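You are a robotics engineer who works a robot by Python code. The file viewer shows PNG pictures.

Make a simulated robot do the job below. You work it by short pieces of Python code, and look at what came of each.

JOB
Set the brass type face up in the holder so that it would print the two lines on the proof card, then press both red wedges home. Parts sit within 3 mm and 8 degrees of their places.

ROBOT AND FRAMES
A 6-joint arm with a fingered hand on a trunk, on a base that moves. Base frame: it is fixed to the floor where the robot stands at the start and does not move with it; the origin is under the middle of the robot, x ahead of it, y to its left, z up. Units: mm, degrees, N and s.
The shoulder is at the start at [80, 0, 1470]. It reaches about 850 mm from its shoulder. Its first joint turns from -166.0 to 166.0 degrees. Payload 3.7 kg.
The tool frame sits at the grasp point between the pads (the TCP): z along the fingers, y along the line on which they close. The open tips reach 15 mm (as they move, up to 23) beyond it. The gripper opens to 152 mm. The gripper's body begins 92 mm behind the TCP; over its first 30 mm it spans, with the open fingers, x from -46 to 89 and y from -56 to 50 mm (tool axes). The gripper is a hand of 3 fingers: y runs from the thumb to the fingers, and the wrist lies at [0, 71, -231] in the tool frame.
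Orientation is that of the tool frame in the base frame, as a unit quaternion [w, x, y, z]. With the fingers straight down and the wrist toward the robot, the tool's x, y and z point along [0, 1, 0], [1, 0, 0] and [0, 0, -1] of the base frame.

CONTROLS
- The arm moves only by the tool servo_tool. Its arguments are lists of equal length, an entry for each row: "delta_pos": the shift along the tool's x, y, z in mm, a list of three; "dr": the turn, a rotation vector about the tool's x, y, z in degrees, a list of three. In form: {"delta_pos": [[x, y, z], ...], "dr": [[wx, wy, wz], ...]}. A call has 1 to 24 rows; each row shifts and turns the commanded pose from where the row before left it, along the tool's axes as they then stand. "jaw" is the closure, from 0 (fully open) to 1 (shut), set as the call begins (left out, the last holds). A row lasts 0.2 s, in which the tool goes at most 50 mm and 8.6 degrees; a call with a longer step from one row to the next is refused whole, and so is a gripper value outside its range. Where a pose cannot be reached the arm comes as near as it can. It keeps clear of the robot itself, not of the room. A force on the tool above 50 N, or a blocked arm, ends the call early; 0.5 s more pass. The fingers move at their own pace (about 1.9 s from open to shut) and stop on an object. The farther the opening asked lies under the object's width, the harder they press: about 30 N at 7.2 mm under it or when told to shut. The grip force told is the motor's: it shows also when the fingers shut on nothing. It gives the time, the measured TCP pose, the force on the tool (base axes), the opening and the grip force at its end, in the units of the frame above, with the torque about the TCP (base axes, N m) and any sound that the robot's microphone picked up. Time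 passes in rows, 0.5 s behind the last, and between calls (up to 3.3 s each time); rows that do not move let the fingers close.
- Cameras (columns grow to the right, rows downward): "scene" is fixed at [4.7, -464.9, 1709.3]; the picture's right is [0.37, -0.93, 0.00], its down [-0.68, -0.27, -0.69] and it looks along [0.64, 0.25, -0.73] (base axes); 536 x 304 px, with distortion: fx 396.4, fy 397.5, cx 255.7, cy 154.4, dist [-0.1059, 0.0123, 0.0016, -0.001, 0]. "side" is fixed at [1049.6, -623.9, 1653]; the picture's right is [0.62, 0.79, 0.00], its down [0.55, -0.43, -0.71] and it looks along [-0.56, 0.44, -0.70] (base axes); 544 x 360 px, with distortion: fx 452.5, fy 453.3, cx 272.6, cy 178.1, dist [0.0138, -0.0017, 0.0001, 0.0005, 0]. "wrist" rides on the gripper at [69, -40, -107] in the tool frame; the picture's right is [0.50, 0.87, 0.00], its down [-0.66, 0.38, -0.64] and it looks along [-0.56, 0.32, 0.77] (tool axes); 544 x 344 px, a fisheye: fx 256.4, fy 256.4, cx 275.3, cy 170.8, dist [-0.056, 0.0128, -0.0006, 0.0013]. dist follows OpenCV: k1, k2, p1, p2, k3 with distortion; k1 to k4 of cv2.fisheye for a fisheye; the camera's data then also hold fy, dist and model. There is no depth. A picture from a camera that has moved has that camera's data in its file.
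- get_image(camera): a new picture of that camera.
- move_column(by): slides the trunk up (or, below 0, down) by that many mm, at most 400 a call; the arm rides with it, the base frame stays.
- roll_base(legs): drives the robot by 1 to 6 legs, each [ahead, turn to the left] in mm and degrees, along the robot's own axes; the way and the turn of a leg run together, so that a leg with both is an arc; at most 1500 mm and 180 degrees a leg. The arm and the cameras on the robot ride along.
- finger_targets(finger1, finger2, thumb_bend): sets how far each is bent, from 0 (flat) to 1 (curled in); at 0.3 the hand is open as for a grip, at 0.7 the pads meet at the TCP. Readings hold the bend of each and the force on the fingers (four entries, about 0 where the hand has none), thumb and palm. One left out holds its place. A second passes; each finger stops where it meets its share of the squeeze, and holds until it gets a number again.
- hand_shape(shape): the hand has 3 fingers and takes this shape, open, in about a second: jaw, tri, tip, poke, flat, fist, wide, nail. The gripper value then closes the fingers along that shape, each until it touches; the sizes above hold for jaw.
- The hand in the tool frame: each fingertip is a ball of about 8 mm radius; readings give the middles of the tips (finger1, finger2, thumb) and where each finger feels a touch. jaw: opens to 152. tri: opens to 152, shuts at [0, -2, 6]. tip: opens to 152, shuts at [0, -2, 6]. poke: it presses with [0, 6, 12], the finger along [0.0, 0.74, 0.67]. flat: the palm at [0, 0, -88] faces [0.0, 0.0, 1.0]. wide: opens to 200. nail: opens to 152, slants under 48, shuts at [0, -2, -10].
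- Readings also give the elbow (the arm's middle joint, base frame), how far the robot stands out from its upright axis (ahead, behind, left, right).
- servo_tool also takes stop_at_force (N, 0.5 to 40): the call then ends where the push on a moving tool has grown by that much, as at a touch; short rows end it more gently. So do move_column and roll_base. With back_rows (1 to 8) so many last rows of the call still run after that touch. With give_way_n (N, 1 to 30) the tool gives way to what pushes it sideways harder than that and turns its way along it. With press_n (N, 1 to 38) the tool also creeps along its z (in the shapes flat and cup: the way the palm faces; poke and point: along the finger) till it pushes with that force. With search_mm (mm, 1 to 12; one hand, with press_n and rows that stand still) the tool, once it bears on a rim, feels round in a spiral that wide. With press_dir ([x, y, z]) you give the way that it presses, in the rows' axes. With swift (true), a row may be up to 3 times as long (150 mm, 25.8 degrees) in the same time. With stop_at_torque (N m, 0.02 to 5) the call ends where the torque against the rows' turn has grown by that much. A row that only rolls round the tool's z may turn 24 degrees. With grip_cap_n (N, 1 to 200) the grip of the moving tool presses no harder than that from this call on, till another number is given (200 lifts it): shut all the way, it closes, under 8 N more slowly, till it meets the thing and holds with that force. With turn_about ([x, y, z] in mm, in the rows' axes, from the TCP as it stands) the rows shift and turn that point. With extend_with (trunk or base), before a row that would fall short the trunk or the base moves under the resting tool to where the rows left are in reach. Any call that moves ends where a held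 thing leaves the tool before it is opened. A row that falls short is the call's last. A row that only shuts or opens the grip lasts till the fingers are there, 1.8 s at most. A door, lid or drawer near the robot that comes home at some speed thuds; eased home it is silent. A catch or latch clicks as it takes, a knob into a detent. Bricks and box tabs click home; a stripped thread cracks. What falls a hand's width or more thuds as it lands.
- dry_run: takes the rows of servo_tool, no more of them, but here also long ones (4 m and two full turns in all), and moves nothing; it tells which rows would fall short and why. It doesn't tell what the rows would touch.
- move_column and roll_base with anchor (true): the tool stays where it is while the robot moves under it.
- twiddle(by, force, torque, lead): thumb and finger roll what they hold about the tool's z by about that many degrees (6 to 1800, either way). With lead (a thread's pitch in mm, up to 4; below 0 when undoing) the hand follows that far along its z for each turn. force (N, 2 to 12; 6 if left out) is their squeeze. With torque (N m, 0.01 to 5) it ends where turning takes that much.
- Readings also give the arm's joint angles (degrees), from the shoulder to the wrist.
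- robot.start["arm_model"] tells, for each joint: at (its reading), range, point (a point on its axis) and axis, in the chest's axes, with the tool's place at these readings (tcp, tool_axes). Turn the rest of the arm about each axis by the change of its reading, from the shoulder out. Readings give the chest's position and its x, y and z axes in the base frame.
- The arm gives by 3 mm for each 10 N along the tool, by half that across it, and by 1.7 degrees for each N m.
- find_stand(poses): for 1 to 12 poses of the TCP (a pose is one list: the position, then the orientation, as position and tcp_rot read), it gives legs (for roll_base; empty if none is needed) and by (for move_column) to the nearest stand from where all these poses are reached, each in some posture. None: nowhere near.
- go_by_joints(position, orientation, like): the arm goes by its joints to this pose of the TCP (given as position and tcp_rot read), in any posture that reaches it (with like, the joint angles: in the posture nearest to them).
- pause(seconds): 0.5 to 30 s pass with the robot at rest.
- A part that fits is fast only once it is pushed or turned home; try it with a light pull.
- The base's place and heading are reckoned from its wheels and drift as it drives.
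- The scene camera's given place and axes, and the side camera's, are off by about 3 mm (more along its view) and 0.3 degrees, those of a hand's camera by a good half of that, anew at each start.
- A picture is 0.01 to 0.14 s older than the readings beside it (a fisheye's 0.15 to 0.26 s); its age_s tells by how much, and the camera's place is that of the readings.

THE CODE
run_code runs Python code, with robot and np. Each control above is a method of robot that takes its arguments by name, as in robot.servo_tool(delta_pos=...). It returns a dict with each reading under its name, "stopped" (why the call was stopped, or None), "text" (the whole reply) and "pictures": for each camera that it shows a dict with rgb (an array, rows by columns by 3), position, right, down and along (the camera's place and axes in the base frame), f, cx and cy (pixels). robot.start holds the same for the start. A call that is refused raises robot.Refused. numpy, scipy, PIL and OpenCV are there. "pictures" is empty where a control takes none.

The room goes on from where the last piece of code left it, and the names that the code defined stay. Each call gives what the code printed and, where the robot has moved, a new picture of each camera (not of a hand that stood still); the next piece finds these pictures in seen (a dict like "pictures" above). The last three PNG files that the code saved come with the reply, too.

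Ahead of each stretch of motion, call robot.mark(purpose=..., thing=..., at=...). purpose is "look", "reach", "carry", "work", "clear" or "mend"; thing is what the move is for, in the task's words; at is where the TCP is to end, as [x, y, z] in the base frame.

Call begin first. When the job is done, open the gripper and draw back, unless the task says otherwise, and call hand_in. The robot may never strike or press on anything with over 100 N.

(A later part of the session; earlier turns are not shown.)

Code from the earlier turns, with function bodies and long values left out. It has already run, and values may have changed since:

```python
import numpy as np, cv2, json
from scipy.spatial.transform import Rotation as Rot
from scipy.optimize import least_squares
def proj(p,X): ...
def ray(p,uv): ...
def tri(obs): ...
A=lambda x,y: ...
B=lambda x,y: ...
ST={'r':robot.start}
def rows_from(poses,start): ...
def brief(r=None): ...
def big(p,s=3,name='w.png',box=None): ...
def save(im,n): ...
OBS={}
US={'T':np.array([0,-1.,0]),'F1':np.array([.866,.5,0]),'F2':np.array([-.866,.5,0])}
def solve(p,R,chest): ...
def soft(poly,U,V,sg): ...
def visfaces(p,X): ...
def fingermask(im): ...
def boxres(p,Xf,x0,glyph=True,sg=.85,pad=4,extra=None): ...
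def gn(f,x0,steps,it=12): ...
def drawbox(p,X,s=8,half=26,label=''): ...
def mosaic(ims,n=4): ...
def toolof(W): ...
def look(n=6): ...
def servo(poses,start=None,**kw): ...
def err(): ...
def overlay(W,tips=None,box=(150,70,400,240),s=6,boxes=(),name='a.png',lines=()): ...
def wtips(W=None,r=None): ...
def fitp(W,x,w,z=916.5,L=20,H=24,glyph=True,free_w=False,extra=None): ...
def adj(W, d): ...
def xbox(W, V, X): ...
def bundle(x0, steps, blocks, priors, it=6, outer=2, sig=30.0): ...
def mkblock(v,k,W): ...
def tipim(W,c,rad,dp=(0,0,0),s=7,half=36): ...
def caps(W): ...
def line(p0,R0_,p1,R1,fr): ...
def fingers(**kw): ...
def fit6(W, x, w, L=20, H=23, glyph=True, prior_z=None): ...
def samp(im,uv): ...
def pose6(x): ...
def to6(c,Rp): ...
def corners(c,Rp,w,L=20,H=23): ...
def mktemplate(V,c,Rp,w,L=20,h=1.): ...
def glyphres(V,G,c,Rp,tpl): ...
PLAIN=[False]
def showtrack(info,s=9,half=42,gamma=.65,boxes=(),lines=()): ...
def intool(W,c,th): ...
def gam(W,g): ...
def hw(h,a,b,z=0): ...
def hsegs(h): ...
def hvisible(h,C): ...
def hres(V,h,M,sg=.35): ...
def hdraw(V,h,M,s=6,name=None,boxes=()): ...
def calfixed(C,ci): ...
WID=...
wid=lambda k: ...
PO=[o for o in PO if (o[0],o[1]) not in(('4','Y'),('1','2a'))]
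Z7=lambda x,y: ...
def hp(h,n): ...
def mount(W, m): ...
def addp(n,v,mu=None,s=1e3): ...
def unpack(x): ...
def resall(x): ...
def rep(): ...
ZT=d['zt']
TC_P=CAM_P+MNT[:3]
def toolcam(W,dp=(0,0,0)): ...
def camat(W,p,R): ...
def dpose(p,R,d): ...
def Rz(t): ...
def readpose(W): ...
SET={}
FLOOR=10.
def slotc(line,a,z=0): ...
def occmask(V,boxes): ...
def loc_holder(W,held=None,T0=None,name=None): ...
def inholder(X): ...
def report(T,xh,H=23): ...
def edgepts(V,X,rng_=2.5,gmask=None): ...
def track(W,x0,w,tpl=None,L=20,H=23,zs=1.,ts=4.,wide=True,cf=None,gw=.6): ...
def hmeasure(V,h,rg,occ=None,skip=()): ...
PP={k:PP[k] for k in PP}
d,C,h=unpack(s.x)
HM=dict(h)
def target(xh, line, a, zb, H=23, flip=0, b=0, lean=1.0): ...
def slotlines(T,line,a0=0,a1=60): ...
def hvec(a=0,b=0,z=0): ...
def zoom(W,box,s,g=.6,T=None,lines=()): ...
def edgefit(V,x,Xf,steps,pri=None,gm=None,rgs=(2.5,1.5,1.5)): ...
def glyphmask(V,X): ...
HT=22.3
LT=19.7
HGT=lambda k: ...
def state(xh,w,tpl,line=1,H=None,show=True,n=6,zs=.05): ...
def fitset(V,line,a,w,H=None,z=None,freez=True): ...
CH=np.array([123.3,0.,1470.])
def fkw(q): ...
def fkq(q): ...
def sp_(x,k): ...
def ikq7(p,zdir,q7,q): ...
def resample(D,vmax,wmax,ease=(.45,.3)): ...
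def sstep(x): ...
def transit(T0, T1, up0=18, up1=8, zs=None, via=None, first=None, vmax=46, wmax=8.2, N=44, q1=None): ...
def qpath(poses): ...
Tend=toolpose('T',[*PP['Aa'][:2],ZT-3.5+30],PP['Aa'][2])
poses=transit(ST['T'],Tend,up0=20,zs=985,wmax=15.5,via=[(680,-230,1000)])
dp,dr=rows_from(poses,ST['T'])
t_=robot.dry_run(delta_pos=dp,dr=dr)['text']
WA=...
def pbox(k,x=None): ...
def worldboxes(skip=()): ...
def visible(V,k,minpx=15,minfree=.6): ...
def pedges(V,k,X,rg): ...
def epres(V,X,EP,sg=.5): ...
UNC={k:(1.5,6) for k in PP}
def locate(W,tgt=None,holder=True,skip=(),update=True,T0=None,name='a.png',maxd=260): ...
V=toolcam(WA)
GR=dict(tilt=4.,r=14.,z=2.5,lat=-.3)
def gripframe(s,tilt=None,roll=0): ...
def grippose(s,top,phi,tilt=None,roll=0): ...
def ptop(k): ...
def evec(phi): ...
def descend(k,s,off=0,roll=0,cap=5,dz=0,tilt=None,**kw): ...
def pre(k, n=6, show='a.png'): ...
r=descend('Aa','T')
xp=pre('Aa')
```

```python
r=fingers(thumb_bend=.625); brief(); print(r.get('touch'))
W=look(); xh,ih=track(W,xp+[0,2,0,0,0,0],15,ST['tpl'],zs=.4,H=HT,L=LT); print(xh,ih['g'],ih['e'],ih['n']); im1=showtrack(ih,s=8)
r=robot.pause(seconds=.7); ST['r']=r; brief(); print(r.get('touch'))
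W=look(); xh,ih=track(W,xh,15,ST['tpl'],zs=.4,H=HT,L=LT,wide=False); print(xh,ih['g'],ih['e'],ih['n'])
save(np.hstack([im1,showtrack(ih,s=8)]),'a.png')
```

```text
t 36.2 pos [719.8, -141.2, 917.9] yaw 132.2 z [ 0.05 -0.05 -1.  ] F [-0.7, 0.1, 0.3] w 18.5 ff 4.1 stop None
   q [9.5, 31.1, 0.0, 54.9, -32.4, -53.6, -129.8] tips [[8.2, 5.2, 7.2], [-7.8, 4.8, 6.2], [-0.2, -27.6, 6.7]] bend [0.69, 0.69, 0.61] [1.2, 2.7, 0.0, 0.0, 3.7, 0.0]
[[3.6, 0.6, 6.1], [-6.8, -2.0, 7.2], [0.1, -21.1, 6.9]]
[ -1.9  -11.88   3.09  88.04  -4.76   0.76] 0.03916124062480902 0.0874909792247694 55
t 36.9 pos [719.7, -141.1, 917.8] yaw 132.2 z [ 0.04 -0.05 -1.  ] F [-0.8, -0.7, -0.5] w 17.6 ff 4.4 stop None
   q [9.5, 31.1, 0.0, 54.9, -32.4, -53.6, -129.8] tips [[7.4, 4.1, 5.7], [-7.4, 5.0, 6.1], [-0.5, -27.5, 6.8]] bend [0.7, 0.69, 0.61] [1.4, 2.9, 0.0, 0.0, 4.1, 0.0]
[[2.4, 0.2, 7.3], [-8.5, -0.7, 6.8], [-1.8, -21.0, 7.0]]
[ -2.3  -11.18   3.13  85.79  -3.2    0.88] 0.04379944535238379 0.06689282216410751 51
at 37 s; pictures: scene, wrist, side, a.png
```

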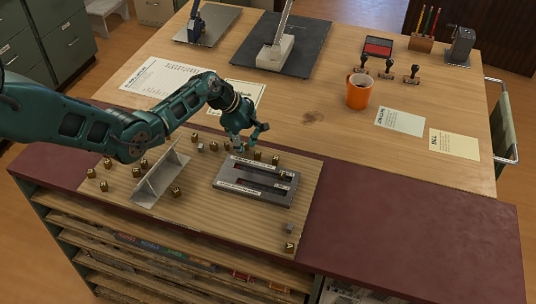

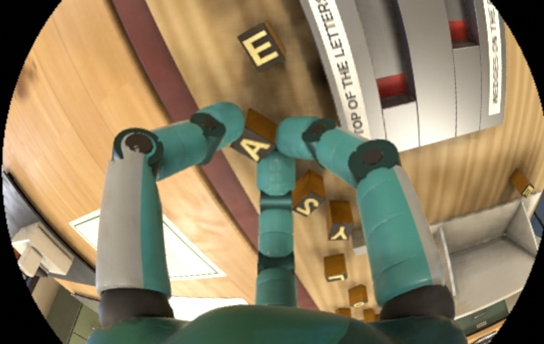

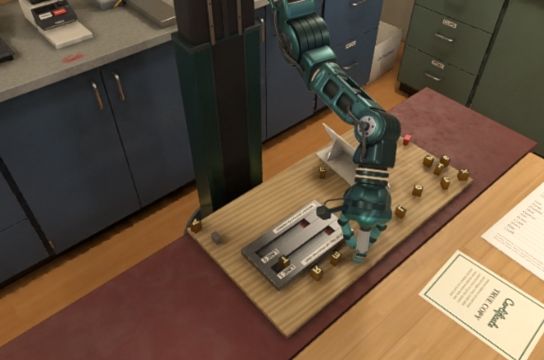

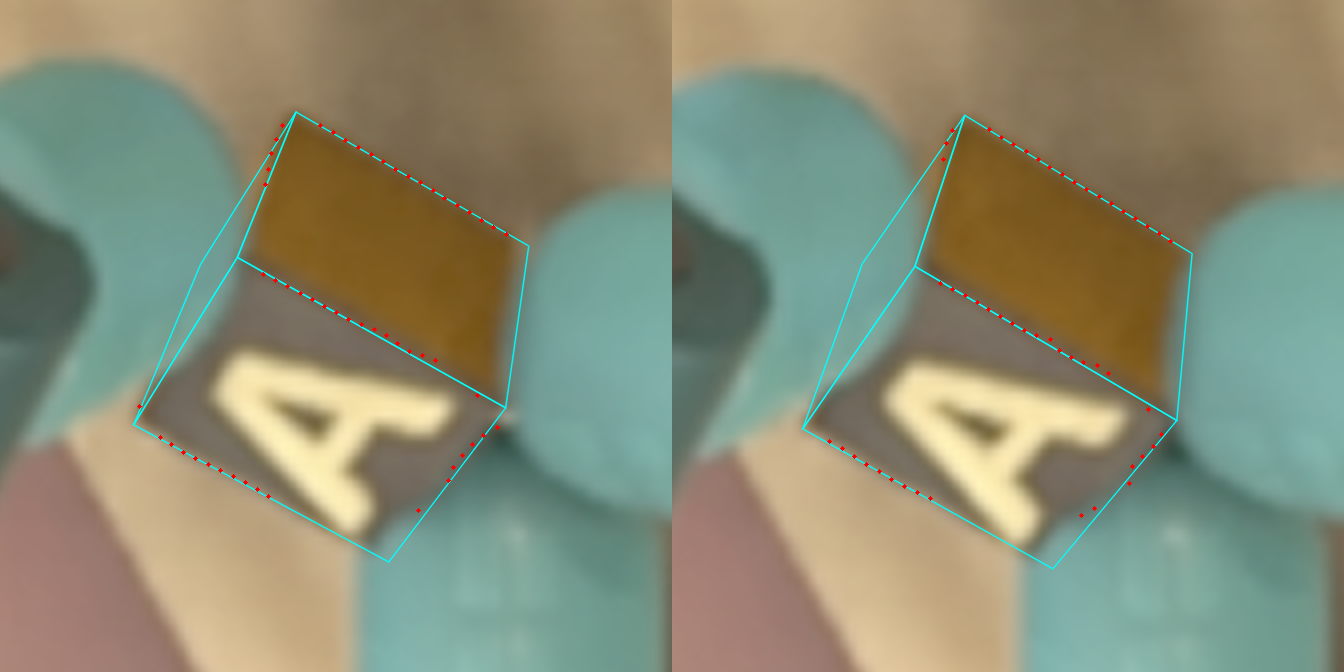

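```python
del PP['Aa']; tplA=ST['tpl']
p,R=ST['T']
robot.mark(purpose='carry',thing='brass type A',at=slotc(1,45,12).round(1).tolist())
r=servo([(p+[0,0,h],R) for h in (4,12,24,28)]); brief(); print(r.get('touch'))
W=look(); xh2,ih=track(W,xh,15,tplA,zs=.6,H=HT,L=LT,wide=False); print(xh2,ih['g'],ih['e'],ih['n']); save(showtrack(ih,s=8),'a.png')
T=locate(W,None,T0=ST['cmd'],name=None); err()
```

```text
t 38.0 pos [721.4, -140.9, 945.9] yaw 132.2 z [ 0.04 -0.05 -1.  ] F [0.0, 0.4, -0.8] w 17.5 ff 3.9 stop None
   q [9.5, 30.2, 0.0, 62.6, -30.1, -59.4, -134.0] tips [[7.4, 4.1, 5.7], [-8.9, 4.4, 6.5], [-0.5, -27.5, 6.8]] bend [0.7, 0.69, 0.61] [1.1, 2.9, 0.1, 0.0, 3.9, 0.0]
[[1.5, -0.3, 6.8], [-8.0, -0.9, 6.8], [-1.3, -21.3, 6.8]]
[ -2.17 -11.07   2.78  83.92  -2.33   0.67] 0.054013628002171764 0.1687996312938676 55
shift [-0.92 -0.69 -0.78  0.01 -0.07 -0.12] holder pts 153
   Y [694.37 -65.38  73.26] moved [-2.7  0.  -0.4] n 51 e 0.24
   Ea [ 709.21 -194.82  101.05] moved [-0.7 -0.6  0.1] n 39 e 0.07
tool [ 719.31 -140.87  943.7 ] yaw 132.06 off cmd [-0.92 -0.69 -0.78] [ 0.01 -0.07 -0.12]
at 38 s; pictures: scene, wrist, side, a.png
```

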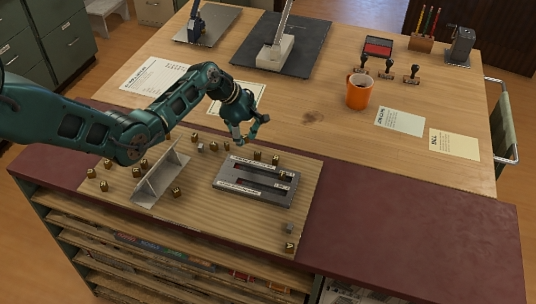

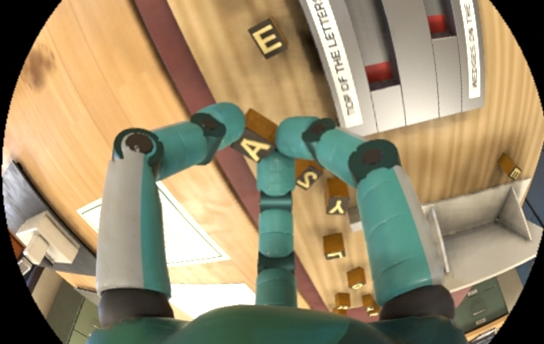

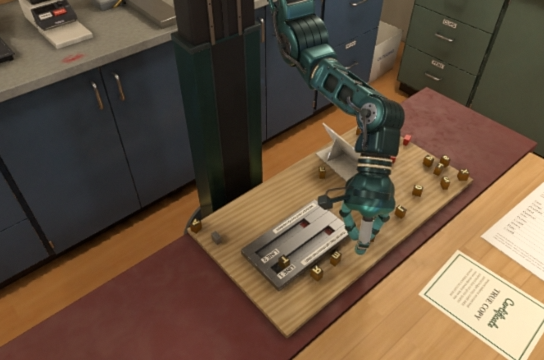

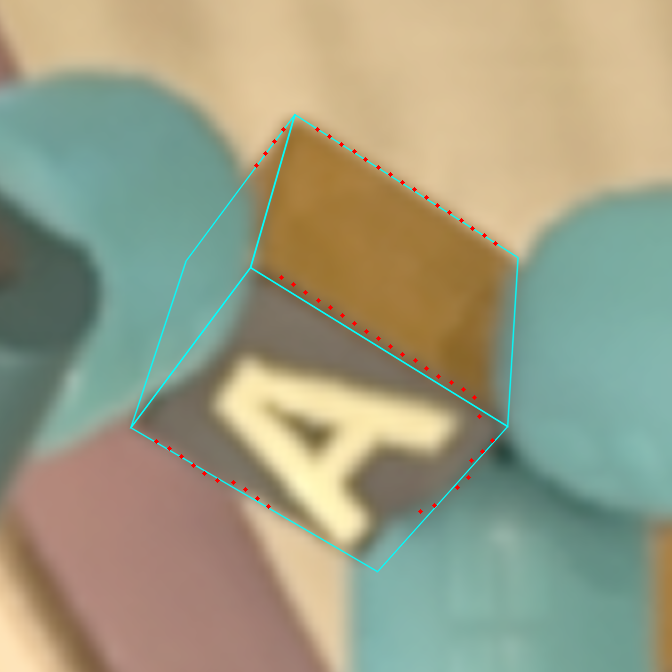

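```python
PP['Y']=[697.1,-65.4,73.3]; PP['Ea']=[709.8,-194.3,100.3]; GR['lat']=1.0
def target(xh,line,a,zb,H=None,flip=0,b=0,lean=1.):
    H=H or HT; c,Rp=pose6(xh); R=Rz(HM['t']+flip)@Rp.T; bot=c-Rp[:,2]*H
    return hw(HM,a,-(line-1)*HM['pitch']+b,zb)-R@bot,R
def go(poses,swift=None,**kw):
    dp,dr=rows_from(poses,ST['T']); sw=max(np.linalg.norm(dr,axis=1))>8.55 or max(np.linalg.norm(dp,axis=1))>49.5
    t_=robot.dry_run(delta_pos=dp,dr=dr)['text']
    if 'every row' not in t_: print(t_); raise RuntimeError('not in reach')
    if sw: kw['swift']=True
    return servo(poses,**kw)
def plan(T1,**kw):
    for wm in (8.2,9.5,11,12.5,14,15.5,17,19):
        ps=transit(ST['T'],T1,wmax=wm,**kw)
        if len(ps)<=23: break
    qpath(ps); return ps+[ps[-1]]
xh=xh2; Tt=target(xh,1,48,6)
poses=plan(Tt,up0=4,up1=12,zs=980,via=[(685,-215,995)])
r=go(poses); brief(); print(r.get('touch'))
xh=state(xh,15,tplA,zs=.3)
```

```text
rows 22 q min [   8.   29.    0.   26.  -42. -111. -131.] max [ 39.  55.   0.  66.  42. -62. 128.] ik err 0.0 max tilt 10 end [ 38.  29.   0.  64.  33. -65. 127.]
t 42.9 pos [646.5, -267.8, 943.3] yaw -170.9 z [ 0.03  0.01 -1.  ] F [0.3, -0.5, -0.8] w 16.8 ff 3.3 stop None
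   q [37.7, 29.7, 0.0, 63.7, 32.6, -65.9, 127.3] tips [[7.6, 4.5, 5.6], [-8.9, 4.4, 6.5], [-0.2, -26.2, 6.5]] bend [0.7, 0.69, 0.61] [0.5, 3.0, 0.0, 0.0, 3.3, 0.0]
[[1.2, 1.3, 7.5], [-6.6, -1.0, 7.2], [-0.8, -19.2, 6.9]]
loc 308 med px 0.14 shift [ 0.34  1.95 -0.87  0.29  0.07  0.12]
tool [ 646.68 -265.8   942.02] yaw -170.81 off cmd [1.13 0.88 2.38] [0.18 0.31 0.39]
in hand [ -2.88 -10.57   3.03  79.96  -1.8    1.83] e 0.11 far foot [48.6  10.54  8.15] near foot [49.83 -9.12  8.01]
top a,b,z [49.57  0.57 30.37] bottom [49.22  0.71  8.08] heading -3.6 lean a 0.9 b -0.4
at 43 s; pictures: scene, wrist, side, a.png
```

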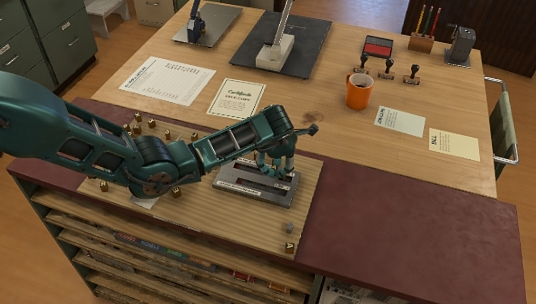

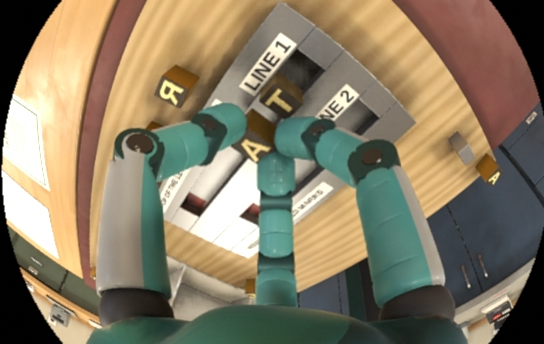

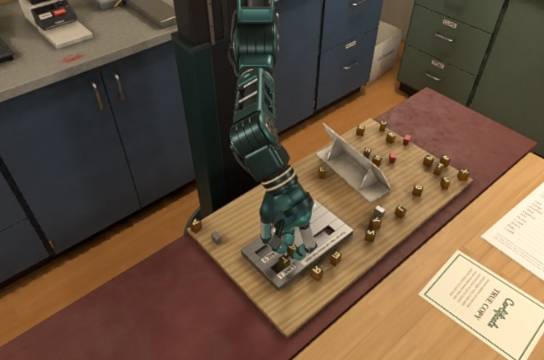

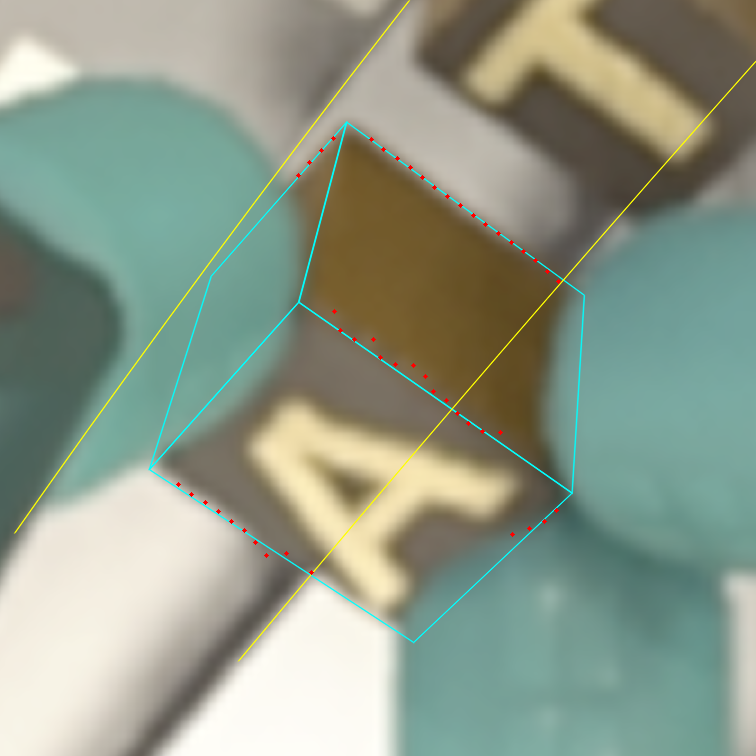

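```python
r=robot.pause(seconds=.6); ST['r']=r; print(r['chest position'],r['trunk travel left (down, up)'])
xh=state(xh,15,tplA,zs=.3)
V=camat(ST['W'],*ST['T']); PLAIN[0]=False; x,inf=fitset(V,1,27.5,14,z=12.3); print(x,inf['e'],inf['n']); save(showtrack(inf),'b.png')
```

```text
[123.5, 0.0, 1470.2] [-830.0, 10.0]
loc 307 med px 0.15 shift [ 0.23  1.78 -0.31  0.06  0.07 -0.01]
tool [ 646.56 -265.9   942.5 ] yaw -170.85 off cmd [1.01 0.79 2.86] [-0.05  0.32  0.35]
in hand [ -2.85 -10.48   3.3   79.35  -2.31   1.07] e 0.08 far foot [48.52 10.09  8.22] near foot [49.98 -9.56  8.3 ]
top a,b,z [49.42  0.36 30.56] bottom [49.25  0.26  8.26] heading -4.2 lean a 0.4 b 0.3
[27.09 -0.15 11.78 -1.29] 0.1217592311524253 73
at 44 s; pictures: scene, wrist, side, a.png, b.png
```

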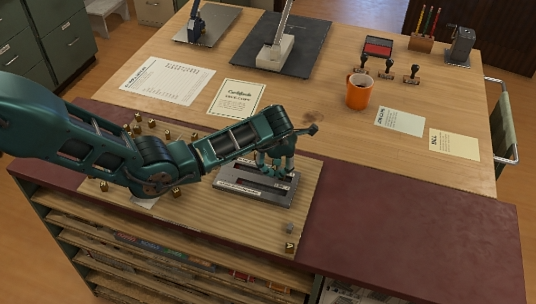

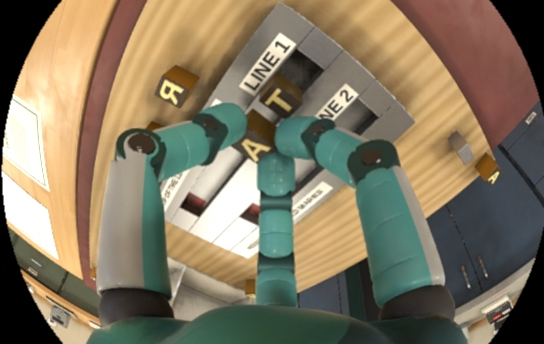

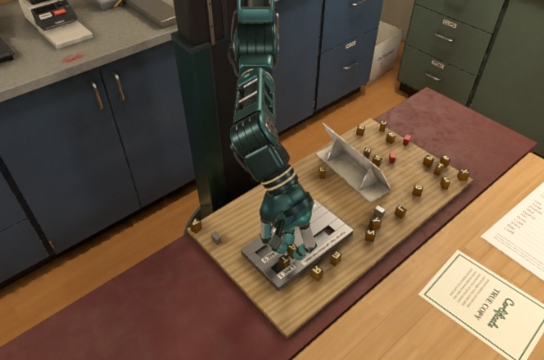

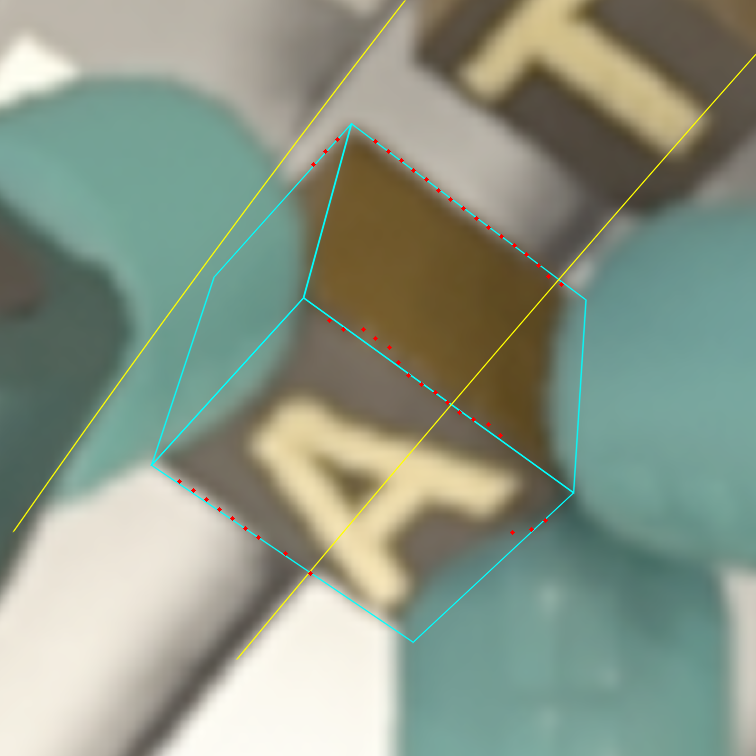

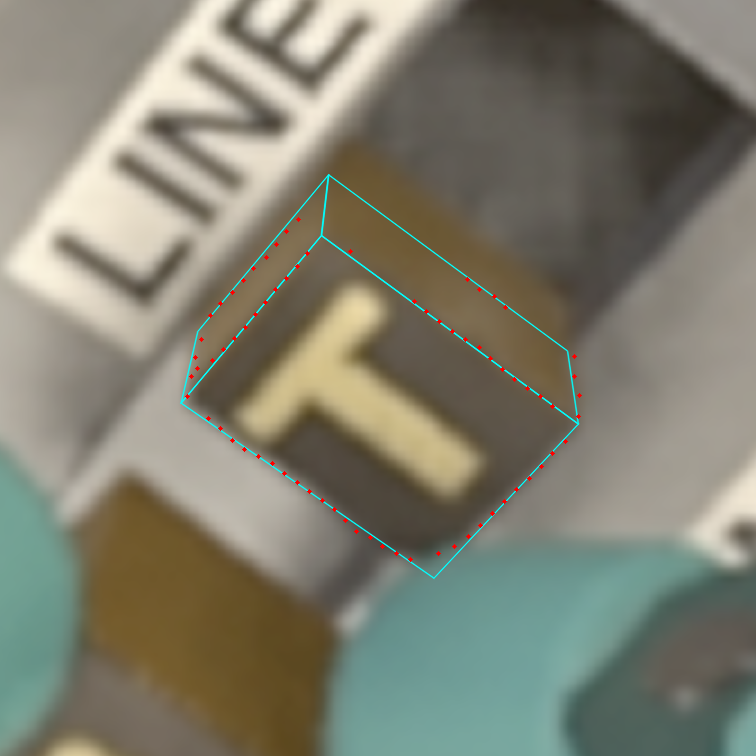

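```python
FLOOR=10.3; SET['Ta']=(1,27.1)
def loc_holder(W,held=None,T0=None,name=None):
    p0,R0_=T0 or readpose(W); dd=np.zeros(6)
    for rg in (4,2.5,1.5,1.2):
        p,R=dpose(p0,R0_,dd); V=camat(W,p,R); bx=list(worldboxes().values())+([p+held@R.T] if held is not None else [])
        M=hmeasure(V,HM,rg,occmask(V,bx),skip=('l1b','l2a','l3b','l4a','l4b','floor1n','floor2n','floor1f','floor2f') if rg>2 else ('l1b','l2a','l3b','l4a','l4b'))
        s_=least_squares(lambda d:np.r_[hres(camat(W,*dpose(p0,R0_,d)),HM,M,sg=.35*max(1,rg/1.5))*.6,d[:3]/2,d[3:]/.2],dd); dd=s_.x
    p,R=dpose(p0,R0_,dd); e=np.median(np.abs(hres(camat(W,p,R),HM,M)))*.35
    print('loc',len(M),'med px %.2f'%e,'shift',dd.round(2))
    if name: hdraw(camat(W,p,R),HM,M,5,name,bx)
    return p,R
def tpose(xh,line,a,b,zb,lam=0,H=None,flip=0,sgn=1):
    # lam: lean, the near foot lower
    H=H or HT; c,Rp=pose6(xh); Rw=Rz(HM['t'])@Rot.from_euler('y',-lam,degrees=True).as_matrix()@Rz(flip); R=Rw@Rp.T
    return hw(HM,a,-(line-1)*HM['pitch']+b,zb)-R@(c-Rp[:,2]*H),R
def insert(xh,line,a,H=None,flip=0,deep=-8.,slide=None,lam=5.,**kw):
    path=[(1.3,2.6,lam),(1.3,.9,lam),(1.2,-.8,lam),(.1,-1.2,lam),(-1.0,-1.6,lam),(-.9,-3.2,lam*.6),(-.5,-5.6,lam*.25),(-.15,deep+.5,0)]
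    ps=[tpose(xh,line,a,b,z,l,H,flip) for b,z,l in path]
    p,R=ST['T']; ps=line_(p,R,*ps[0],[.55])+ps
    if slide is not None:
        n=max(1,int(np.ceil(abs(a-slide)/7))); ps+=[tpose(xh,line,a+(slide-a)*f,0,deep,0,H,flip) for f in np.linspace(0,1,n+1)[1:]]
    else: ps.append(tpose(xh,line,a,0,deep,0,H,flip))
    return servo(ps+[ps[-1]],**kw)
line_=line
r=insert(xh,1,61.,stop_at_force=5); brief(); print(r.get('touch'))
xh=state(xh,15,tplA,zs=.6)
```

```text
t 46.1 pos [646.9, -256.3, 924.7] yaw -166.7 z [ 0.04  0.03 -1.  ] F [-0.4, 1.0, 0.5] w 14.8 ff 5.4 stop None
   q [37.4, 29.8, 0.0, 59.2, 36.2, -64.6, 121.1] tips [[7.2, 3.9, 6.7], [-9.5, 6.1, 6.1], [-0.6, -24.2, 7.6]] bend [0.7, 0.68, 0.62] [1.0, 5.1, 0.1, 0.1, 4.7, 0.0]
[[9.0, 2.6, 4.3], [-8.6, 0.3, 7.4], [-0.9, -18.9, 6.6]]
loc 333 med px 0.17 shift [-0.57  1.32 -0.51  0.01 -0.04 -0.05]
tool [ 646.33 -254.19  924.  ] yaw -166.70 off cmd [ 0.34  0.91 -2.16] [ 0.36 -0.25 -0.05]
in hand [-3.77 -9.36  3.56 79.28 -5.02  2.04] e 0.11 far foot [ 62.16   8.12 -10.73] near foot [ 62.21 -11.56  -9.97]
top a,b,z [62.61 -0.86 11.93] bottom [ 62.18  -1.72 -10.35] heading -0.1 lean a 1.1 b 2.2
at 46 s; pictures: scene, wrist, side, a.png
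```

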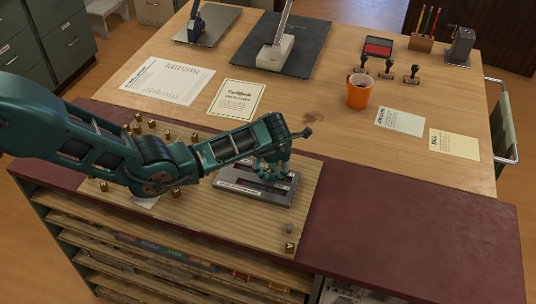

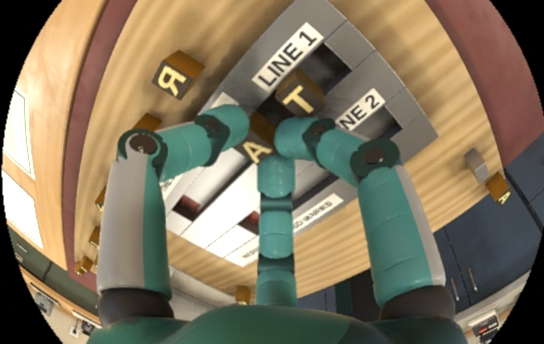

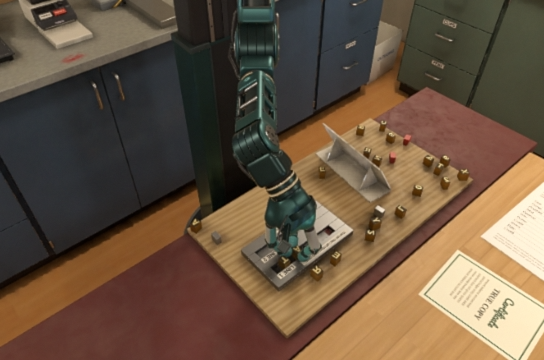

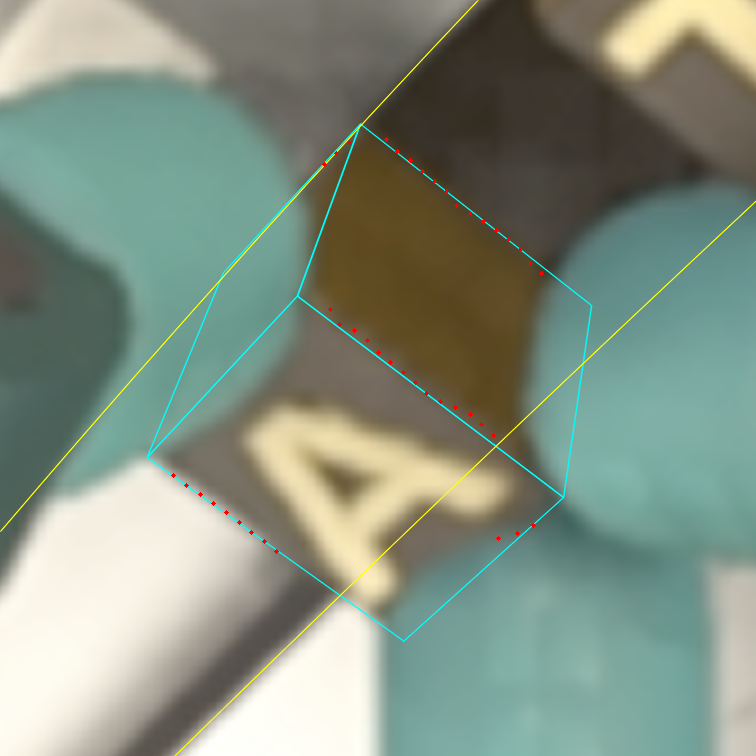

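```python
robot.mark(purpose='clear',thing='brass type A',at=(ST['T'][0]+[0,0,25]).round(1).tolist())
r=fingers(thumb_bend=.555); brief(); SET['Aa']=(1,62.)
Z3=lambda x,y:np.array([(x+.5)/3-.5,(y+.5)/3-.5])
cbf=tri([(C['1'],Z3(1167,167)),(C['2'],Z3(1035,453))]); ctn=tri([(C['1'],Z3(1070,746)),(C['2'],Z3(955,873)),(C['D'],B(613,94))]); ctf=tri([(C['2'],Z3(1196,638)),(C['D'],B(848,282)),(C['S'],A(613,166))])
print(cbf,ctn,ctf); cbf,ctn,ctf=cbf[0],ctn[0],ctf[0]
def obox(X):
    c=X.mean(0); E=np.array([X[0]-X[3],X[0]-X[1],X[0]-X[4]]); l=np.linalg.norm(E,axis=1); return c,E/l[:,None],l/2
def slab(o,e1,e2,th):
    n=np.cross(e1,e2); n/=np.linalg.norm(n); e2=e2-e1*(e1@e2)/(e1@e1); t=np.array([o+e1+e2,o+e1,o,o+e2])+n*th/2; return np.vstack([t,t-n*th])
FIX={'card':slab(ctf,ctn-ctf,cbf-ctf,5)}
ec=(ctn-ctf)/np.linalg.norm(ctn-ctf); nb=np.cross(ec,[0,0,1]); nb*=-np.sign(nb[1])
for i,f in enumerate((.2,.8)):
    o=ctf+(ctn-ctf)*f; lo=np.r_[o[:2],895]+nb*10; hi=o+(cbf-ctf)*.25
    FIX[f'gusset{i}']=slab(lo,hi-lo,-nb*15,4)
FIX['holder']=corners(hw(HM,87,-24,0),Rz(HM['t']),210,116,15)
wo={'w1':((85,541),(103,560),(85,555)),}
for k,th in(('w1',-70),('w2',-48)):
    X,e=tri([(C['D'],OBS[k][0][1]),(C['S'],OBS[k][1][1]),(C['1'],OBS[k][2][1])]); print(k,X,e); PP[k]=[X[0],X[1],th]; UNC[k]=(1.5,5)
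WID['w']=13.5
HGT=lambda k:19.4 if k.startswith('sp') else (20.5 if k[0]=='w' else HT)
def chain(r):
    rr=[5,8,26.3,36,84]; return np.array([[r+1.5,6.5,9.3],[np.interp(r,rr,[26,27.8,41,46,83]),np.interp(r,rr,[-11,-12,-13.5,-15.5,-17.5]),10.],[np.interp(r,rr,[42.5,44,58,63.5,72]),np.interp(r,rr,[-42,-42.2,-43.3,-45,-50]),12.],[33,-92,13.]])
def handspheres(rs):
    S=[];N=[]
    for s,r in rs.items():
        ch=chain(r)
        for i in range(3):
            for f in np.linspace(0,1,7,endpoint=False):
                c=ch[i]+(ch[i+1]-ch[i])*f; S.append(np.r_[US[s][:2]*c[0],c[1],c[2]]); N.append(s+str(i))
    for c in [(0,0,-128,48),(0,15,-165,42),(0,45,-200,38),(0,71,-231,40),(76,-44,-117,20)]: S.append(np.array(c,float)); N.append('body')
    return np.array(S),N
def posture(s,ro=36,rp=6): return {f:(ro if f==s else rp) for f in US}
def clearance(T,rs,skip=(),extra=None,holder=True,only=None):
    S,N=handspheres(rs); X=T[0]+S[:,:3]@T[1].T; out=[]
    Bx={**worldboxes(skip),**FIX,**(extra or {})}
    for k,Bc in Bx.items():
        if k in skip or(only is not None and k not in only) or (k=='holder' and not holder): continue
        c,E,h_=obox(Bc)
        if np.linalg.norm(c-T[0])>260: continue
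        dd=np.abs((X-c)@E.T)-h_; dist=np.linalg.norm(np.maximum(dd,0),axis=1)+np.minimum(dd.max(1),0)-S[:,3]; i=dist.argmin(); out.append((round(float(dist[i]),1),k,N[i]))
    return sorted(out)
OPT=[('T',0),('F1',180),('F2',0),('F2',180),('F1',0),('T',180)]
def options(k,gone=(),chs=(1470,)):
    for s,o in OPT:
        T=grippose(s,ptop(k),PP[k][2]+o); cl=clearance(T,posture(s),(k,)+tuple(gone))[:2]
        ms=[]
        for cz in chs:
            ch=np.array([CH[0],0,cz]); q,m=solve(*T,ch); m2=solve(T[0]+[0,0,35],T[1],ch)[1]; ms.append((int(min(m,m2)),int(q[6])))
        print('  ',k,s,o,'margin,q7',ms,cl)
for k in PP:
    if k not in('L','P','5'): options(k,chs=(1470,1410))
```

```text
margin,q7 [(-99, -49), (7, -72)] [(-3.1, 'sp1', 'F10'), (6.0, '2a', 'T0')]
   0 T 0 margin,q7 [(22, 146), (17, 151)] [(24.4, 'card', 'F12'), (35.2, 'L', 'F11')]
   0 F1 180 margin,q7 [(33, -128), (32, -135)] [(22.7, '2b', 'F21'), (29.2, 'card', 'F10')]
   0 F2 0 margin,q7 [(15, -73), (5, -81)] [(24.6, 'card', 'T2'), (34.3, 'L', 'T1')]
   0 F2 180 margin,q7 [(-8, 77), (15, 93)] [(22.6, '2b', 'T1'), (29.2, 'card', 'F20')]
   0 F1 0 margin,q7 [(-99, 26), (-11, 36)] [(24.6, 'card', 'F22'), (34.3, 'L', 'F21')]
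   0 T 180 margin,q7 [(-99, -15), (-99, -18)] [(23.0, '2b', 'F11'), (29.0, 'card', 'T0')]
   N T 0 margin,q7 [(0, 170), (-1, 172)] [(-6.4, 'Rb', 'F20'), (4.2, 'card', 'F12')]
   N F1 180 margin,q7 [(24, -118), (14, -125)] [(-4.8, 'Rb', 'F10'), (-0.7, 'w2', 'F20')]
   N F2 0 margin,q7 [(-5, -66), (-14, -75)] [(-6.4, 'Rb', 'F10'), (3.3, 'card', 'T2')]
   N F2 180 margin,q7 [(18, 108), (9, 116)] [(-4.8, 'Rb', 'F20'), (-0.7, 'w2', 'T0')]
   N F1 0 margin,q7 [(-11, 54), (-20, 63)] [(-6.4, 'Rb', 'T0'), (3.3, 'card', 'F22')]
   N T 180 margin,q7 [(-21, -6), (-34, -7)] [(-3.9, 'Rb', 'T0'), (-0.0, 'w2', 'F10')]
   Rc T 0 margin,q7 [(-2, 173), (-3, 174)] [(24.7, 'U', 'T0'), (31.9, '5', 'T0')]
   Rc F1 180 margin,q7 [(19, -116), (8, -124)] [(11.2, 'U', 'F21'), (34.7, '5', 'T1')]
   Rc F2 0 margin,q7 [(-11, -64), (-20, -74)] [(25.6, 'U', 'F20'), (31.8, '5', 'F20')]
   Rc F2 180 margin,q7 [(15, 110), (5, 118)] [(11.2, 'U', 'T1'), (34.7, '5', 'F11')]
   Rc F1 0 margin,q7 [(-15, 57), (-24, 67)] [(25.6, 'U', 'F10'), (31.8, '5', 'F10')]
   Rc T 180 margin,q7 [(-32, -4), (-44, -6)] [(11.5, 'U', 'F11'), (35.1, '5', 'F20')]
   U T 0 margin,q7 [(5, 87), (-2, 97)] [(2.0, '5', 'F10'), (11.5, 'Rc', 'F21')]
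   U F1 180 margin,q7 [(17, 152), (14, 155)] [(13.8, '5', 'F10'), (32.7, 'Rc', 'F10')]
   U F2 0 margin,q7 [(29, -140), (24, -144)] [(1.7, '5', 'T0'), (12.4, 'Rc', 'F11')]
   U F2 180 margin,q7 [(-20, 43), (-30, 51)] [(13.8, '5', 'F20'), (32.7, 'Rc', 'F20')]
   U F1 0 margin,q7 [(-23, -33), (-34, -39)] [(1.7, '5', 'F20'), (12.4, 'Rc', 'T1')]
   U T 180 margin,q7 [(0, -79), (-8, -89)] [(12.9, '5', 'T0'), (33.7, 'Rc', 'T0')]
   Rb T 0 margin,q7 [(-3, 76), (-11, 86)] [(-2.7, 'N', 'F10'), (0.9, 'card', 'F22')]
   Rb F1 180 margin,q7 [(34, 134), (23, 140)] [(10.3, 'card', 'F10'), (10.9, 'N', 'F10')]
   Rb F2 0 margin,q7 [(12, -158), (9, -160)] [(-3.4, 'N', 'T0'), (1.4, 'card', 'F12')]
   Rb F2 180 margin,q7 [(-24, 28), (-36, 33)] [(10.3, 'card', 'F20'), (10.9, 'N', 'F20')]
   Rb F1 0 margin,q7 [(-18, -48), (-29, -56)] [(-3.4, 'N', 'F20'), (1.4, 'card', 'T2')]
   Rb T 180 margin,q7 [(7, -91), (0, -100)] [(9.9, 'N', 'T0'), (10.7, 'card', 'T0')]
   Tb T 0 margin,q7 [(10, 77), (14, 89)] [(-5.1, '6', 'T0'), (0.3, '2b', 'F10')]
   Tb F1 180 margin,q7 [(16, 153), (14, 156)] [(-2.1, '6', 'T0'), (0.0, 'P', 'F20')]
   Tb F2 0 margin,q7 [(35, -132), (30, -138)] [(-5.4, '6', 'F20'), (-0.2, '2b', 'T0')]
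   Tb F2 180 margin,q7 [(-99, 32), (-99, 34)] [(-2.1, '6', 'F10'), (0.0, 'P', 'T0')]
   Tb F1 0 margin,q7 [(-99, -21), (-99, -24)] [(-5.4, '6', 'F10'), (-0.2, '2b', 'F20')]
   Tb T 180 margin,q7 [(-99, -69), (9, -72)] [(-1.5, '6', 'F20'), (0.8, 'P', 'F10')]
   sp1 T 0 margin,q7 [(9, 160), (6, 163)] [(-12.8, 'card', 'F22'), (14.8, 'L', 'T0')]
   sp1 F1 180 margin,q7 [(35, -119), (28, -127)] [(-1.9, 'L', 'F20'), (1.5, 'Y', 'T0')]
   sp1 F2 0 margin,q7 [(9, -65), (0, -74)] [(-12.4, 'card', 'F12'), (15.8, 'L', 'F20')]
   sp1 F2 180 margin,q7 [(21, 94), (17, 104)] [(-1.9, 'L', 'T0'), (1.5, 'Y', 'F10')]
   sp1 F1 0 margin,q7 [(0, 40), (-11, 48)] [(-12.4, 'card', 'T2'), (15.8, 'L', 'F10')]
   sp1 T 180 margin,q7 [(-99, -9), (-99, -8)] [(-1.3, 'L', 'F10'), (0.8, 'Y', 'F20')]
   2a T 0 margin,q7 [(-99, -33), (-99, -38)] [(3.9, 'holder', 'T0'), (7.2, 'Y', 'F10')]
   2a F1 180 margin,q7 [(-99, 2), (-99, 3)] [(7.1, 'holder', 'T0'), (19.2, 'Y', 'T0')]
   2a F2 0 margin,q7 [(-99, 51), (-99, 61)] [(3.5, 'holder', 'F20'), (6.4, 'Y', 'T0')]
   2a F2 180 margin,q7 [(30, -98), (24, -107)] [(7.1, 'holder', 'F10'), (19.2, 'Y', 'F10')]
   2a F1 0 margin,q7 [(5, -164), (2, -167)] [(3.5, 'holder', 'F10'), (6.4, 'Y', 'F20')]
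   2a T 180 margin,q7 [(33, 108), (30, 117)] [(7.3, 'holder', 'F20'), (18.7, 'Y', 'F20')]
   Ea T 0 margin,q7 [(-99, 38), (-99, 40)] [(4.6, 'holder', 'F20'), (10.4, 'Ra', 'F20')]
   Ea F1 180 margin,q7 [(19, 102), (30, 111)] [(1.2, 'holder', 'F20'), (10.9, 'Ra', 'F10')]
   Ea F2 0 margin,q7 [(-2, 173), (-4, 175)] [(5.3, 'holder', 'F10'), (10.2, 'Ra', 'F10')]
   Ea F2 180 margin,q7 [(-99, 3), (-99, 2)] [(1.2, 'holder', 'T0'), (10.9, 'Ra', 'F20')]
   Ea F1 0 margin,q7 [(-99, -47), (-99, -49)] [(5.3, 'holder', 'T0'), (10.2, 'Ra', 'T0')]
   Ea T 180 margin,q7 [(13, -95), (31, -108)] [(1.8, 'holder', 'F10'), (11.0, 'Ra', 'T0')]
   Ra T 0 margin,q7 [(25, 131), (28, 140)] [(-4.5, 'holder', 'F20'), (9.7, 'Ta', 'F11')]
   Ra F1 180 margin,q7 [(-99, -130), (15, -135)] [(-5.0, 'holder', 'F10'), (9.5, 'Aa', 'F10')]
   Ra F2 0 margin,q7 [(-99, -59), (6, -76)] [(-4.5, 'holder', 'F10'), (9.5, 'Ta', 'T1')]
   Ra F2 180 margin,q7 [(-99, 68), (-99, 70)] [(-5.0, 'holder', 'F20'), (9.5, 'Aa', 'F20')]
   Ra F1 0 margin,q7 [(-99, 18), (-99, 21)] [(-4.5, 'holder', 'T0'), (9.5, 'Ta', 'F21')]
   Ra T 180 margin,q7 [(-99, -18), (-99, -20)] [(-5.0, 'holder', 'T0'), (9.5, 'Aa', 'T0')]
   Eb T 0 margin,q7 [(27, -139), (16, -145)] [(-9.1, 'card', 'F22'), (5.2, 'gusset1', 'F22')]
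   Eb F1 180 margin,q7 [(4, -94), (-4, -103)] [(19.0, 'card', 'F12'), (26.1, 'gusset1', 'F10')]
   Eb F2 0 margin,q7 [(-23, -35), (-34, -43)] [(-8.3, 'card', 'F12'), (5.3, 'gusset1', 'F12')]
   Eb F2 180 margin,q7 [(31, 136), (19, 142)] [(19.0, 'card', 'F22'), (26.1, 'gusset1', 'F20')]
   Eb F1 0 margin,q7 [(2, 83), (-6, 92)] [(-8.3, 'card', 'T2'), (5.3, 'gusset1', 'T2')]
   Eb T 180 margin,q7 [(-27, 28), (-38, 35)] [(19.8, 'card', 'T2'), (26.8, 'gusset1', 'T0')]
   sp2 T 0 margin,q7 [(36, 113), (27, 122)] [(9.1, 'Ab', 'F11'), (28.6, 'holder', 'T0')]
   sp2 F1 180 margin,q7 [(7, -162), (4, -165)] [(13.4, 'Ab', 'F10'), (24.3, 'holder', 'F21')]
   sp2 F2 0 margin,q7 [(28, -100), (18, -108)] [(9.1, 'Ab', 'T1'), (29.1, 'holder', 'F20')]
   sp2 F2 180 margin,q7 [(-99, 59), (1, 71)] [(13.4, 'Ab', 'F20'), (24.3, 'holder', 'T1')]
   sp2 F1 0 margin,q7 [(-99, 4), (-18, 7)] [(9.1, 'Ab', 'F21'), (29.1, 'holder', 'F10')]
   sp2 T 180 margin,q7 [(-99, -34), (-99, -40)] [(13.2, 'Ab', 'T0'), (24.3, 'holder', 'F11')]
   Ab T 0 margin,q7 [(20, -148), (16, -153)] [(23.3, 'sp2', 'F21'), (84.7, 'holder', 'F21')]
   Ab F1 180 margin,q7 [(19, -91), (10, -99)] [(27.9, 'sp2', 'F20'), (91.6, 'holder', 'F21')]
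   Ab F2 0 margin,q7 [(-7, -34), (-18, -42)] [(24.1, 'sp2', 'F11'), (85.6, 'holder', 'F11')]
   Ab F2 180 margin,q7 [(37, 130), (28, 136)] [(27.9, 'sp2', 'T0'), (91.6, 'holder', 'T1')]
   Ab F1 0 margin,q7 [(9, 75), (0, 84)] [(24.1, 'sp2', 'T1'), (85.6, 'holder', 'T1')]
   Ab T 180 margin,q7 [(-99, 16), (-99, 17)] [(28.6, 'sp2', 'F10'), (92.4, 'holder', 'F11')]
   w1 T 0 margin,q7 [(3, -72), (-4, -82)] [(22.6, '5', 'T0'), (34.8, 'w2', 'T0')]
   w1 F1 180 margin,q7 [(-15, -24), (-27, -29)] [(4.2, '5', 'T0'), (31.3, 'P', 'F21')]
   w1 F2 0 margin,q7 [(-10, 44), (-21, 51)] [(21.6, '5', 'F20'), (34.7, 'w2', 'F20')]
   w1 F2 180 margin,q7 [(35, -133), (26, -139)] [(4.2, '5', 'F10'), (31.3, 'P', 'T1')]
   w1 F1 0 margin,q7 [(12, 158), (10, 160)] [(21.6, '5', 'F10'), (34.7, 'w2', 'F10')]
   w1 T 180 margin,q7 [(13, 89), (5, 98)] [(3.4, '5', 'F20'), (32.1, 'P', 'F11')]
   w2 T 0 margin,q7 [(20, -101), (11, -110)] [(18.9, 'N', 'T0'), (26.0, 'Rb', 'F11')]
   w2 F1 180 margin,q7 [(-7, -57), (-17, -65)] [(1.9, 'N', 'T0'), (28.2, '5', 'F10')]
   w2 F2 0 margin,q7 [(-20, 11), (-32, 12)] [(17.9, 'N', 'F20'), (25.2, 'Rb', 'T1')]
   w2 F2 180 margin,q7 [(-3, -175), (-3, -175)] [(1.9, 'N', 'F10'), (28.2, '5', 'F20')]
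   w2 F1 0 margin,q7 [(31, 119), (20, 126)] [(17.9, 'N', 'F10'), (25.2, 'Rb', 'F21')]
   w2 T 180 margin,q7 [(-4, 61), (-13, 71)] [(1.1, 'N', 'F20'), (28.2, '5', 'T0')]
at 47 s; pictures: scene, wrist, side
```

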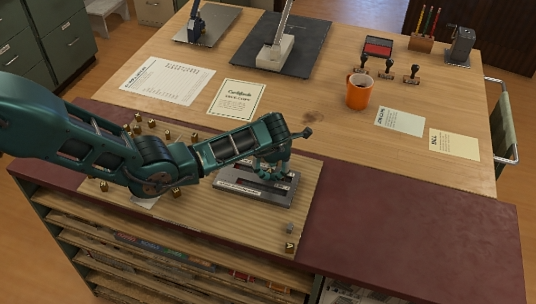

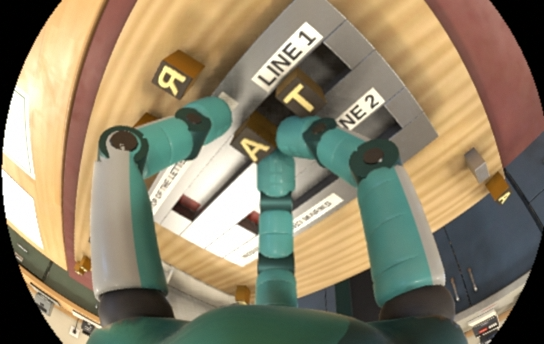

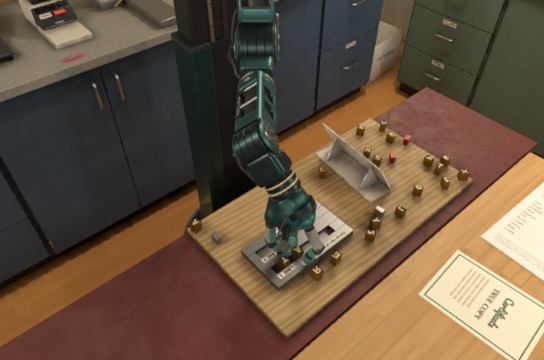

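```python
print(cbf,ctn,ctf,PP['w1'],PP['w2'])
for k in ('X','2b','6','Y'): options(k,chs=(1470,1410))
print('after sp1'); options('Y',('sp1',),chs=(1470,1410))
for ln,aa in ((1,(50,100,150)),(2,(10,40,80,125))):
    for a in aa:
        out=[]
        for s_,o in OPT[:5]:
            T=grippose(s_,slotc(ln,a,12),HM['t']+o)
            out.append((s_,o,[int(min(solve(*T,np.array([CH[0],0,cz]))[1],solve(T[0]+[0,0,30],T[1],np.array([CH[0],0,cz]))[1])) for cz in(1470,1440,1410)],int(solve(*T,CH)[0][6])))
        print(ln,a,out)
```

```text
[646.94  42.36 896.26] [445.9    8.22 984.77] [643.48  -4.65 984.39] [np.float64(558.9789329704324), np.float64(205.48207531062386), -70] [np.float64(579.9696985535936), np.float64(125.47499642052635), -48]
   X T 0 margin,q7 [(27, 131), (28, 140)] [(7.3, '6', 'F21'), (7.5, 'Tb', 'F20')]
   X F1 180 margin,q7 [(-99, -109), (18, -136)] [(16.8, '2b', 'F10'), (17.1, 'Tb', 'F10')]
   X F2 0 margin,q7 [(-99, -59), (11, -78)] [(7.6, 'Tb', 'F10'), (8.0, '6', 'F11')]
   X F2 180 margin,q7 [(-99, 68), (-99, 70)] [(16.8, '2b', 'F20'), (17.1, 'Tb', 'F20')]
   X F1 0 margin,q7 [(-99, 18), (-99, 21)] [(7.6, 'Tb', 'T0'), (8.0, '6', 'T1')]
   X T 180 margin,q7 [(-99, -18), (-99, -20)] [(16.1, '2b', 'T0'), (17.7, 'Tb', 'T0')]
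   2b T 0 margin,q7 [(-99, 31), (-99, 35)] [(1.0, 'Tb', 'T0'), (30.0, '0', 'F21')]
   2b F1 180 margin,q7 [(21, 93), (24, 103)] [(8.7, 'Tb', 'T0'), (13.6, 'X', 'T1')]
   2b F2 0 margin,q7 [(9, 159), (6, 163)] [(0.9, 'Tb', 'F20'), (30.8, 'P', 'F20')]
   2b F2 180 margin,q7 [(-99, -4), (-99, -5)] [(8.7, 'Tb', 'F10'), (13.6, 'X', 'F11')]
   2b F1 0 margin,q7 [(-99, -53), (-99, -55)] [(0.9, 'Tb', 'F10'), (30.8, 'P', 'F10')]
   2b T 180 margin,q7 [(28, -109), (34, -119)] [(8.7, 'Tb', 'F10'), (12.8, 'X', 'F21')]
   6 T 0 margin,q7 [(34, -133), (28, -140)] [(2.0, 'P', 'F10'), (10.6, 'X', 'T0')]
   6 F1 180 margin,q7 [(-99, -64), (8, -81)] [(0.7, 'Tb', 'T0'), (15.8, 'X', 'T0')]
   6 F2 0 margin,q7 [(-99, -18), (-99, -22)] [(1.2, 'P', 'T0'), (10.4, 'X', 'F20')]
   6 F2 180 margin,q7 [(29, 136), (25, 143)] [(0.7, 'Tb', 'F10'), (15.8, 'X', 'F10')]
   6 F1 0 margin,q7 [(22, 79), (12, 88)] [(1.2, 'P', 'F20'), (10.4, 'X', 'F10')]
   6 T 180 margin,q7 [(-99, 20), (-99, 24)] [(0.0, 'Tb', 'F20'), (16.0, 'P', 'T0')]
   Y T 0 margin,q7 [(18, 80), (14, 91)] [(-3.5, '2a', 'F10'), (4.8, 'sp1', 'T0')]
   Y F1 180 margin,q7 [(15, 155), (12, 157)] [(-3.4, 'sp1', 'F20'), (6.9, '2a', 'F10')]
   Y F2 0 margin,q7 [(36, -131), (31, -137)] [(-4.0, '2a', 'T0'), (5.8, 'sp1', 'F20')]
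   Y F2 180 margin,q7 [(-99, 33), (-99, 38)] [(-3.4, 'sp1', 'T0'), (6.9, '2a', 'F20')]
   Y F1 0 margin,q7 [(-99, -20), (-99, -22)] [(-4.0, '2a', 'F20'), (5.8, 'sp1', 'F10')]
   Y T 180 margin,q7 [(-99, -49), (7, -72)] [(-3.1, 'sp1', 'F10'), (6.0, '2a', 'T0')]
after sp1
   Y T 0 margin,q7 [(18, 80), (14, 91)] [(-3.5, '2a', 'F10'), (25.0, 'holder', 'F10')]
   Y F1 180 margin,q7 [(15, 155), (12, 157)] [(6.9, '2a', 'F10'), (20.5, 'holder', 'F10')]
   Y F2 0 margin,q7 [(36, -131), (31, -137)] [(-4.0, '2a', 'T0'), (25.3, 'holder', 'T0')]
   Y F2 180 margin,q7 [(-99, 33), (-99, 38)] [(6.9, '2a', 'F20'), (20.5, 'holder', 'F20')]
   Y F1 0 margin,q7 [(-99, -20), (-99, -22)] [(-4.0, '2a', 'F20'), (25.3, 'holder', 'F20')]
   Y T 180 margin,q7 [(-99, -49), (7, -72)] [(6.0, '2a', 'T0'), (20.5, 'holder', 'T0')]
1 50 [('T', 0, [36, 33, 30], 131), ('F1', 180, [25, 26, 23], -138), ('F2', 0, [20, 19, 15], -79), ('F2', 180, [-99, -99, -99], 64), ('F1', 0, [-99, -99, -99], 17)]
1 100 [('T', 0, [29, 26, 24], 139), ('F1', 180, [33, 30, 27], -135), ('F2', 0, [18, 13, 9], -78), ('F2', 180, [-99, 12, 14], 70), ('F1', 0, [-99, -4, -11], 22)]
1 150 [('T', 0, [22, 19, 17], 146), ('F1', 180, [37, 34, 31], -130), ('F2', 0, [13, 8, 3], -76), ('F2', 180, [19, 17, 12], 87), ('F1', 0, [-2, -9, -15], 31)]
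2 10 [('T', 0, [43, 39, 35], 124), ('F1', 180, [20, 18, 16], -148), ('F2', 0, [26, 21, 16], -88), ('F2', 180, [-99, -99, 7], 59), ('F1', 0, [-99, -99, -99], 12)]
2 40 [('T', 0, [39, 36, 33], 128), ('F1', 180, [22, 20, 18], -146), ('F2', 0, [22, 17, 12], -88), ('F2', 180, [-99, 13, 8], 69), ('F1', 0, [-99, -7, -14], 15)]
2 80 [('T', 0, [34, 31, 28], 134), ('F1', 180, [26, 23, 21], -142), ('F2', 0, [17, 12, 8], -86), ('F2', 180, [17, 11, 6], 79), ('F1', 0, [-6, -13, -19], 22)]
2 125 [('T', 0, [28, 25, 23], 140), ('F1', 180, [30, 27, 25], -138), ('F2', 0, [12, 7, 3], -83), ('F2', 180, [15, 10, 5], 87), ('F1', 0, [-10, -16, -22], 29)]
at 47 s; pictures: none, as the robot has not moved
```

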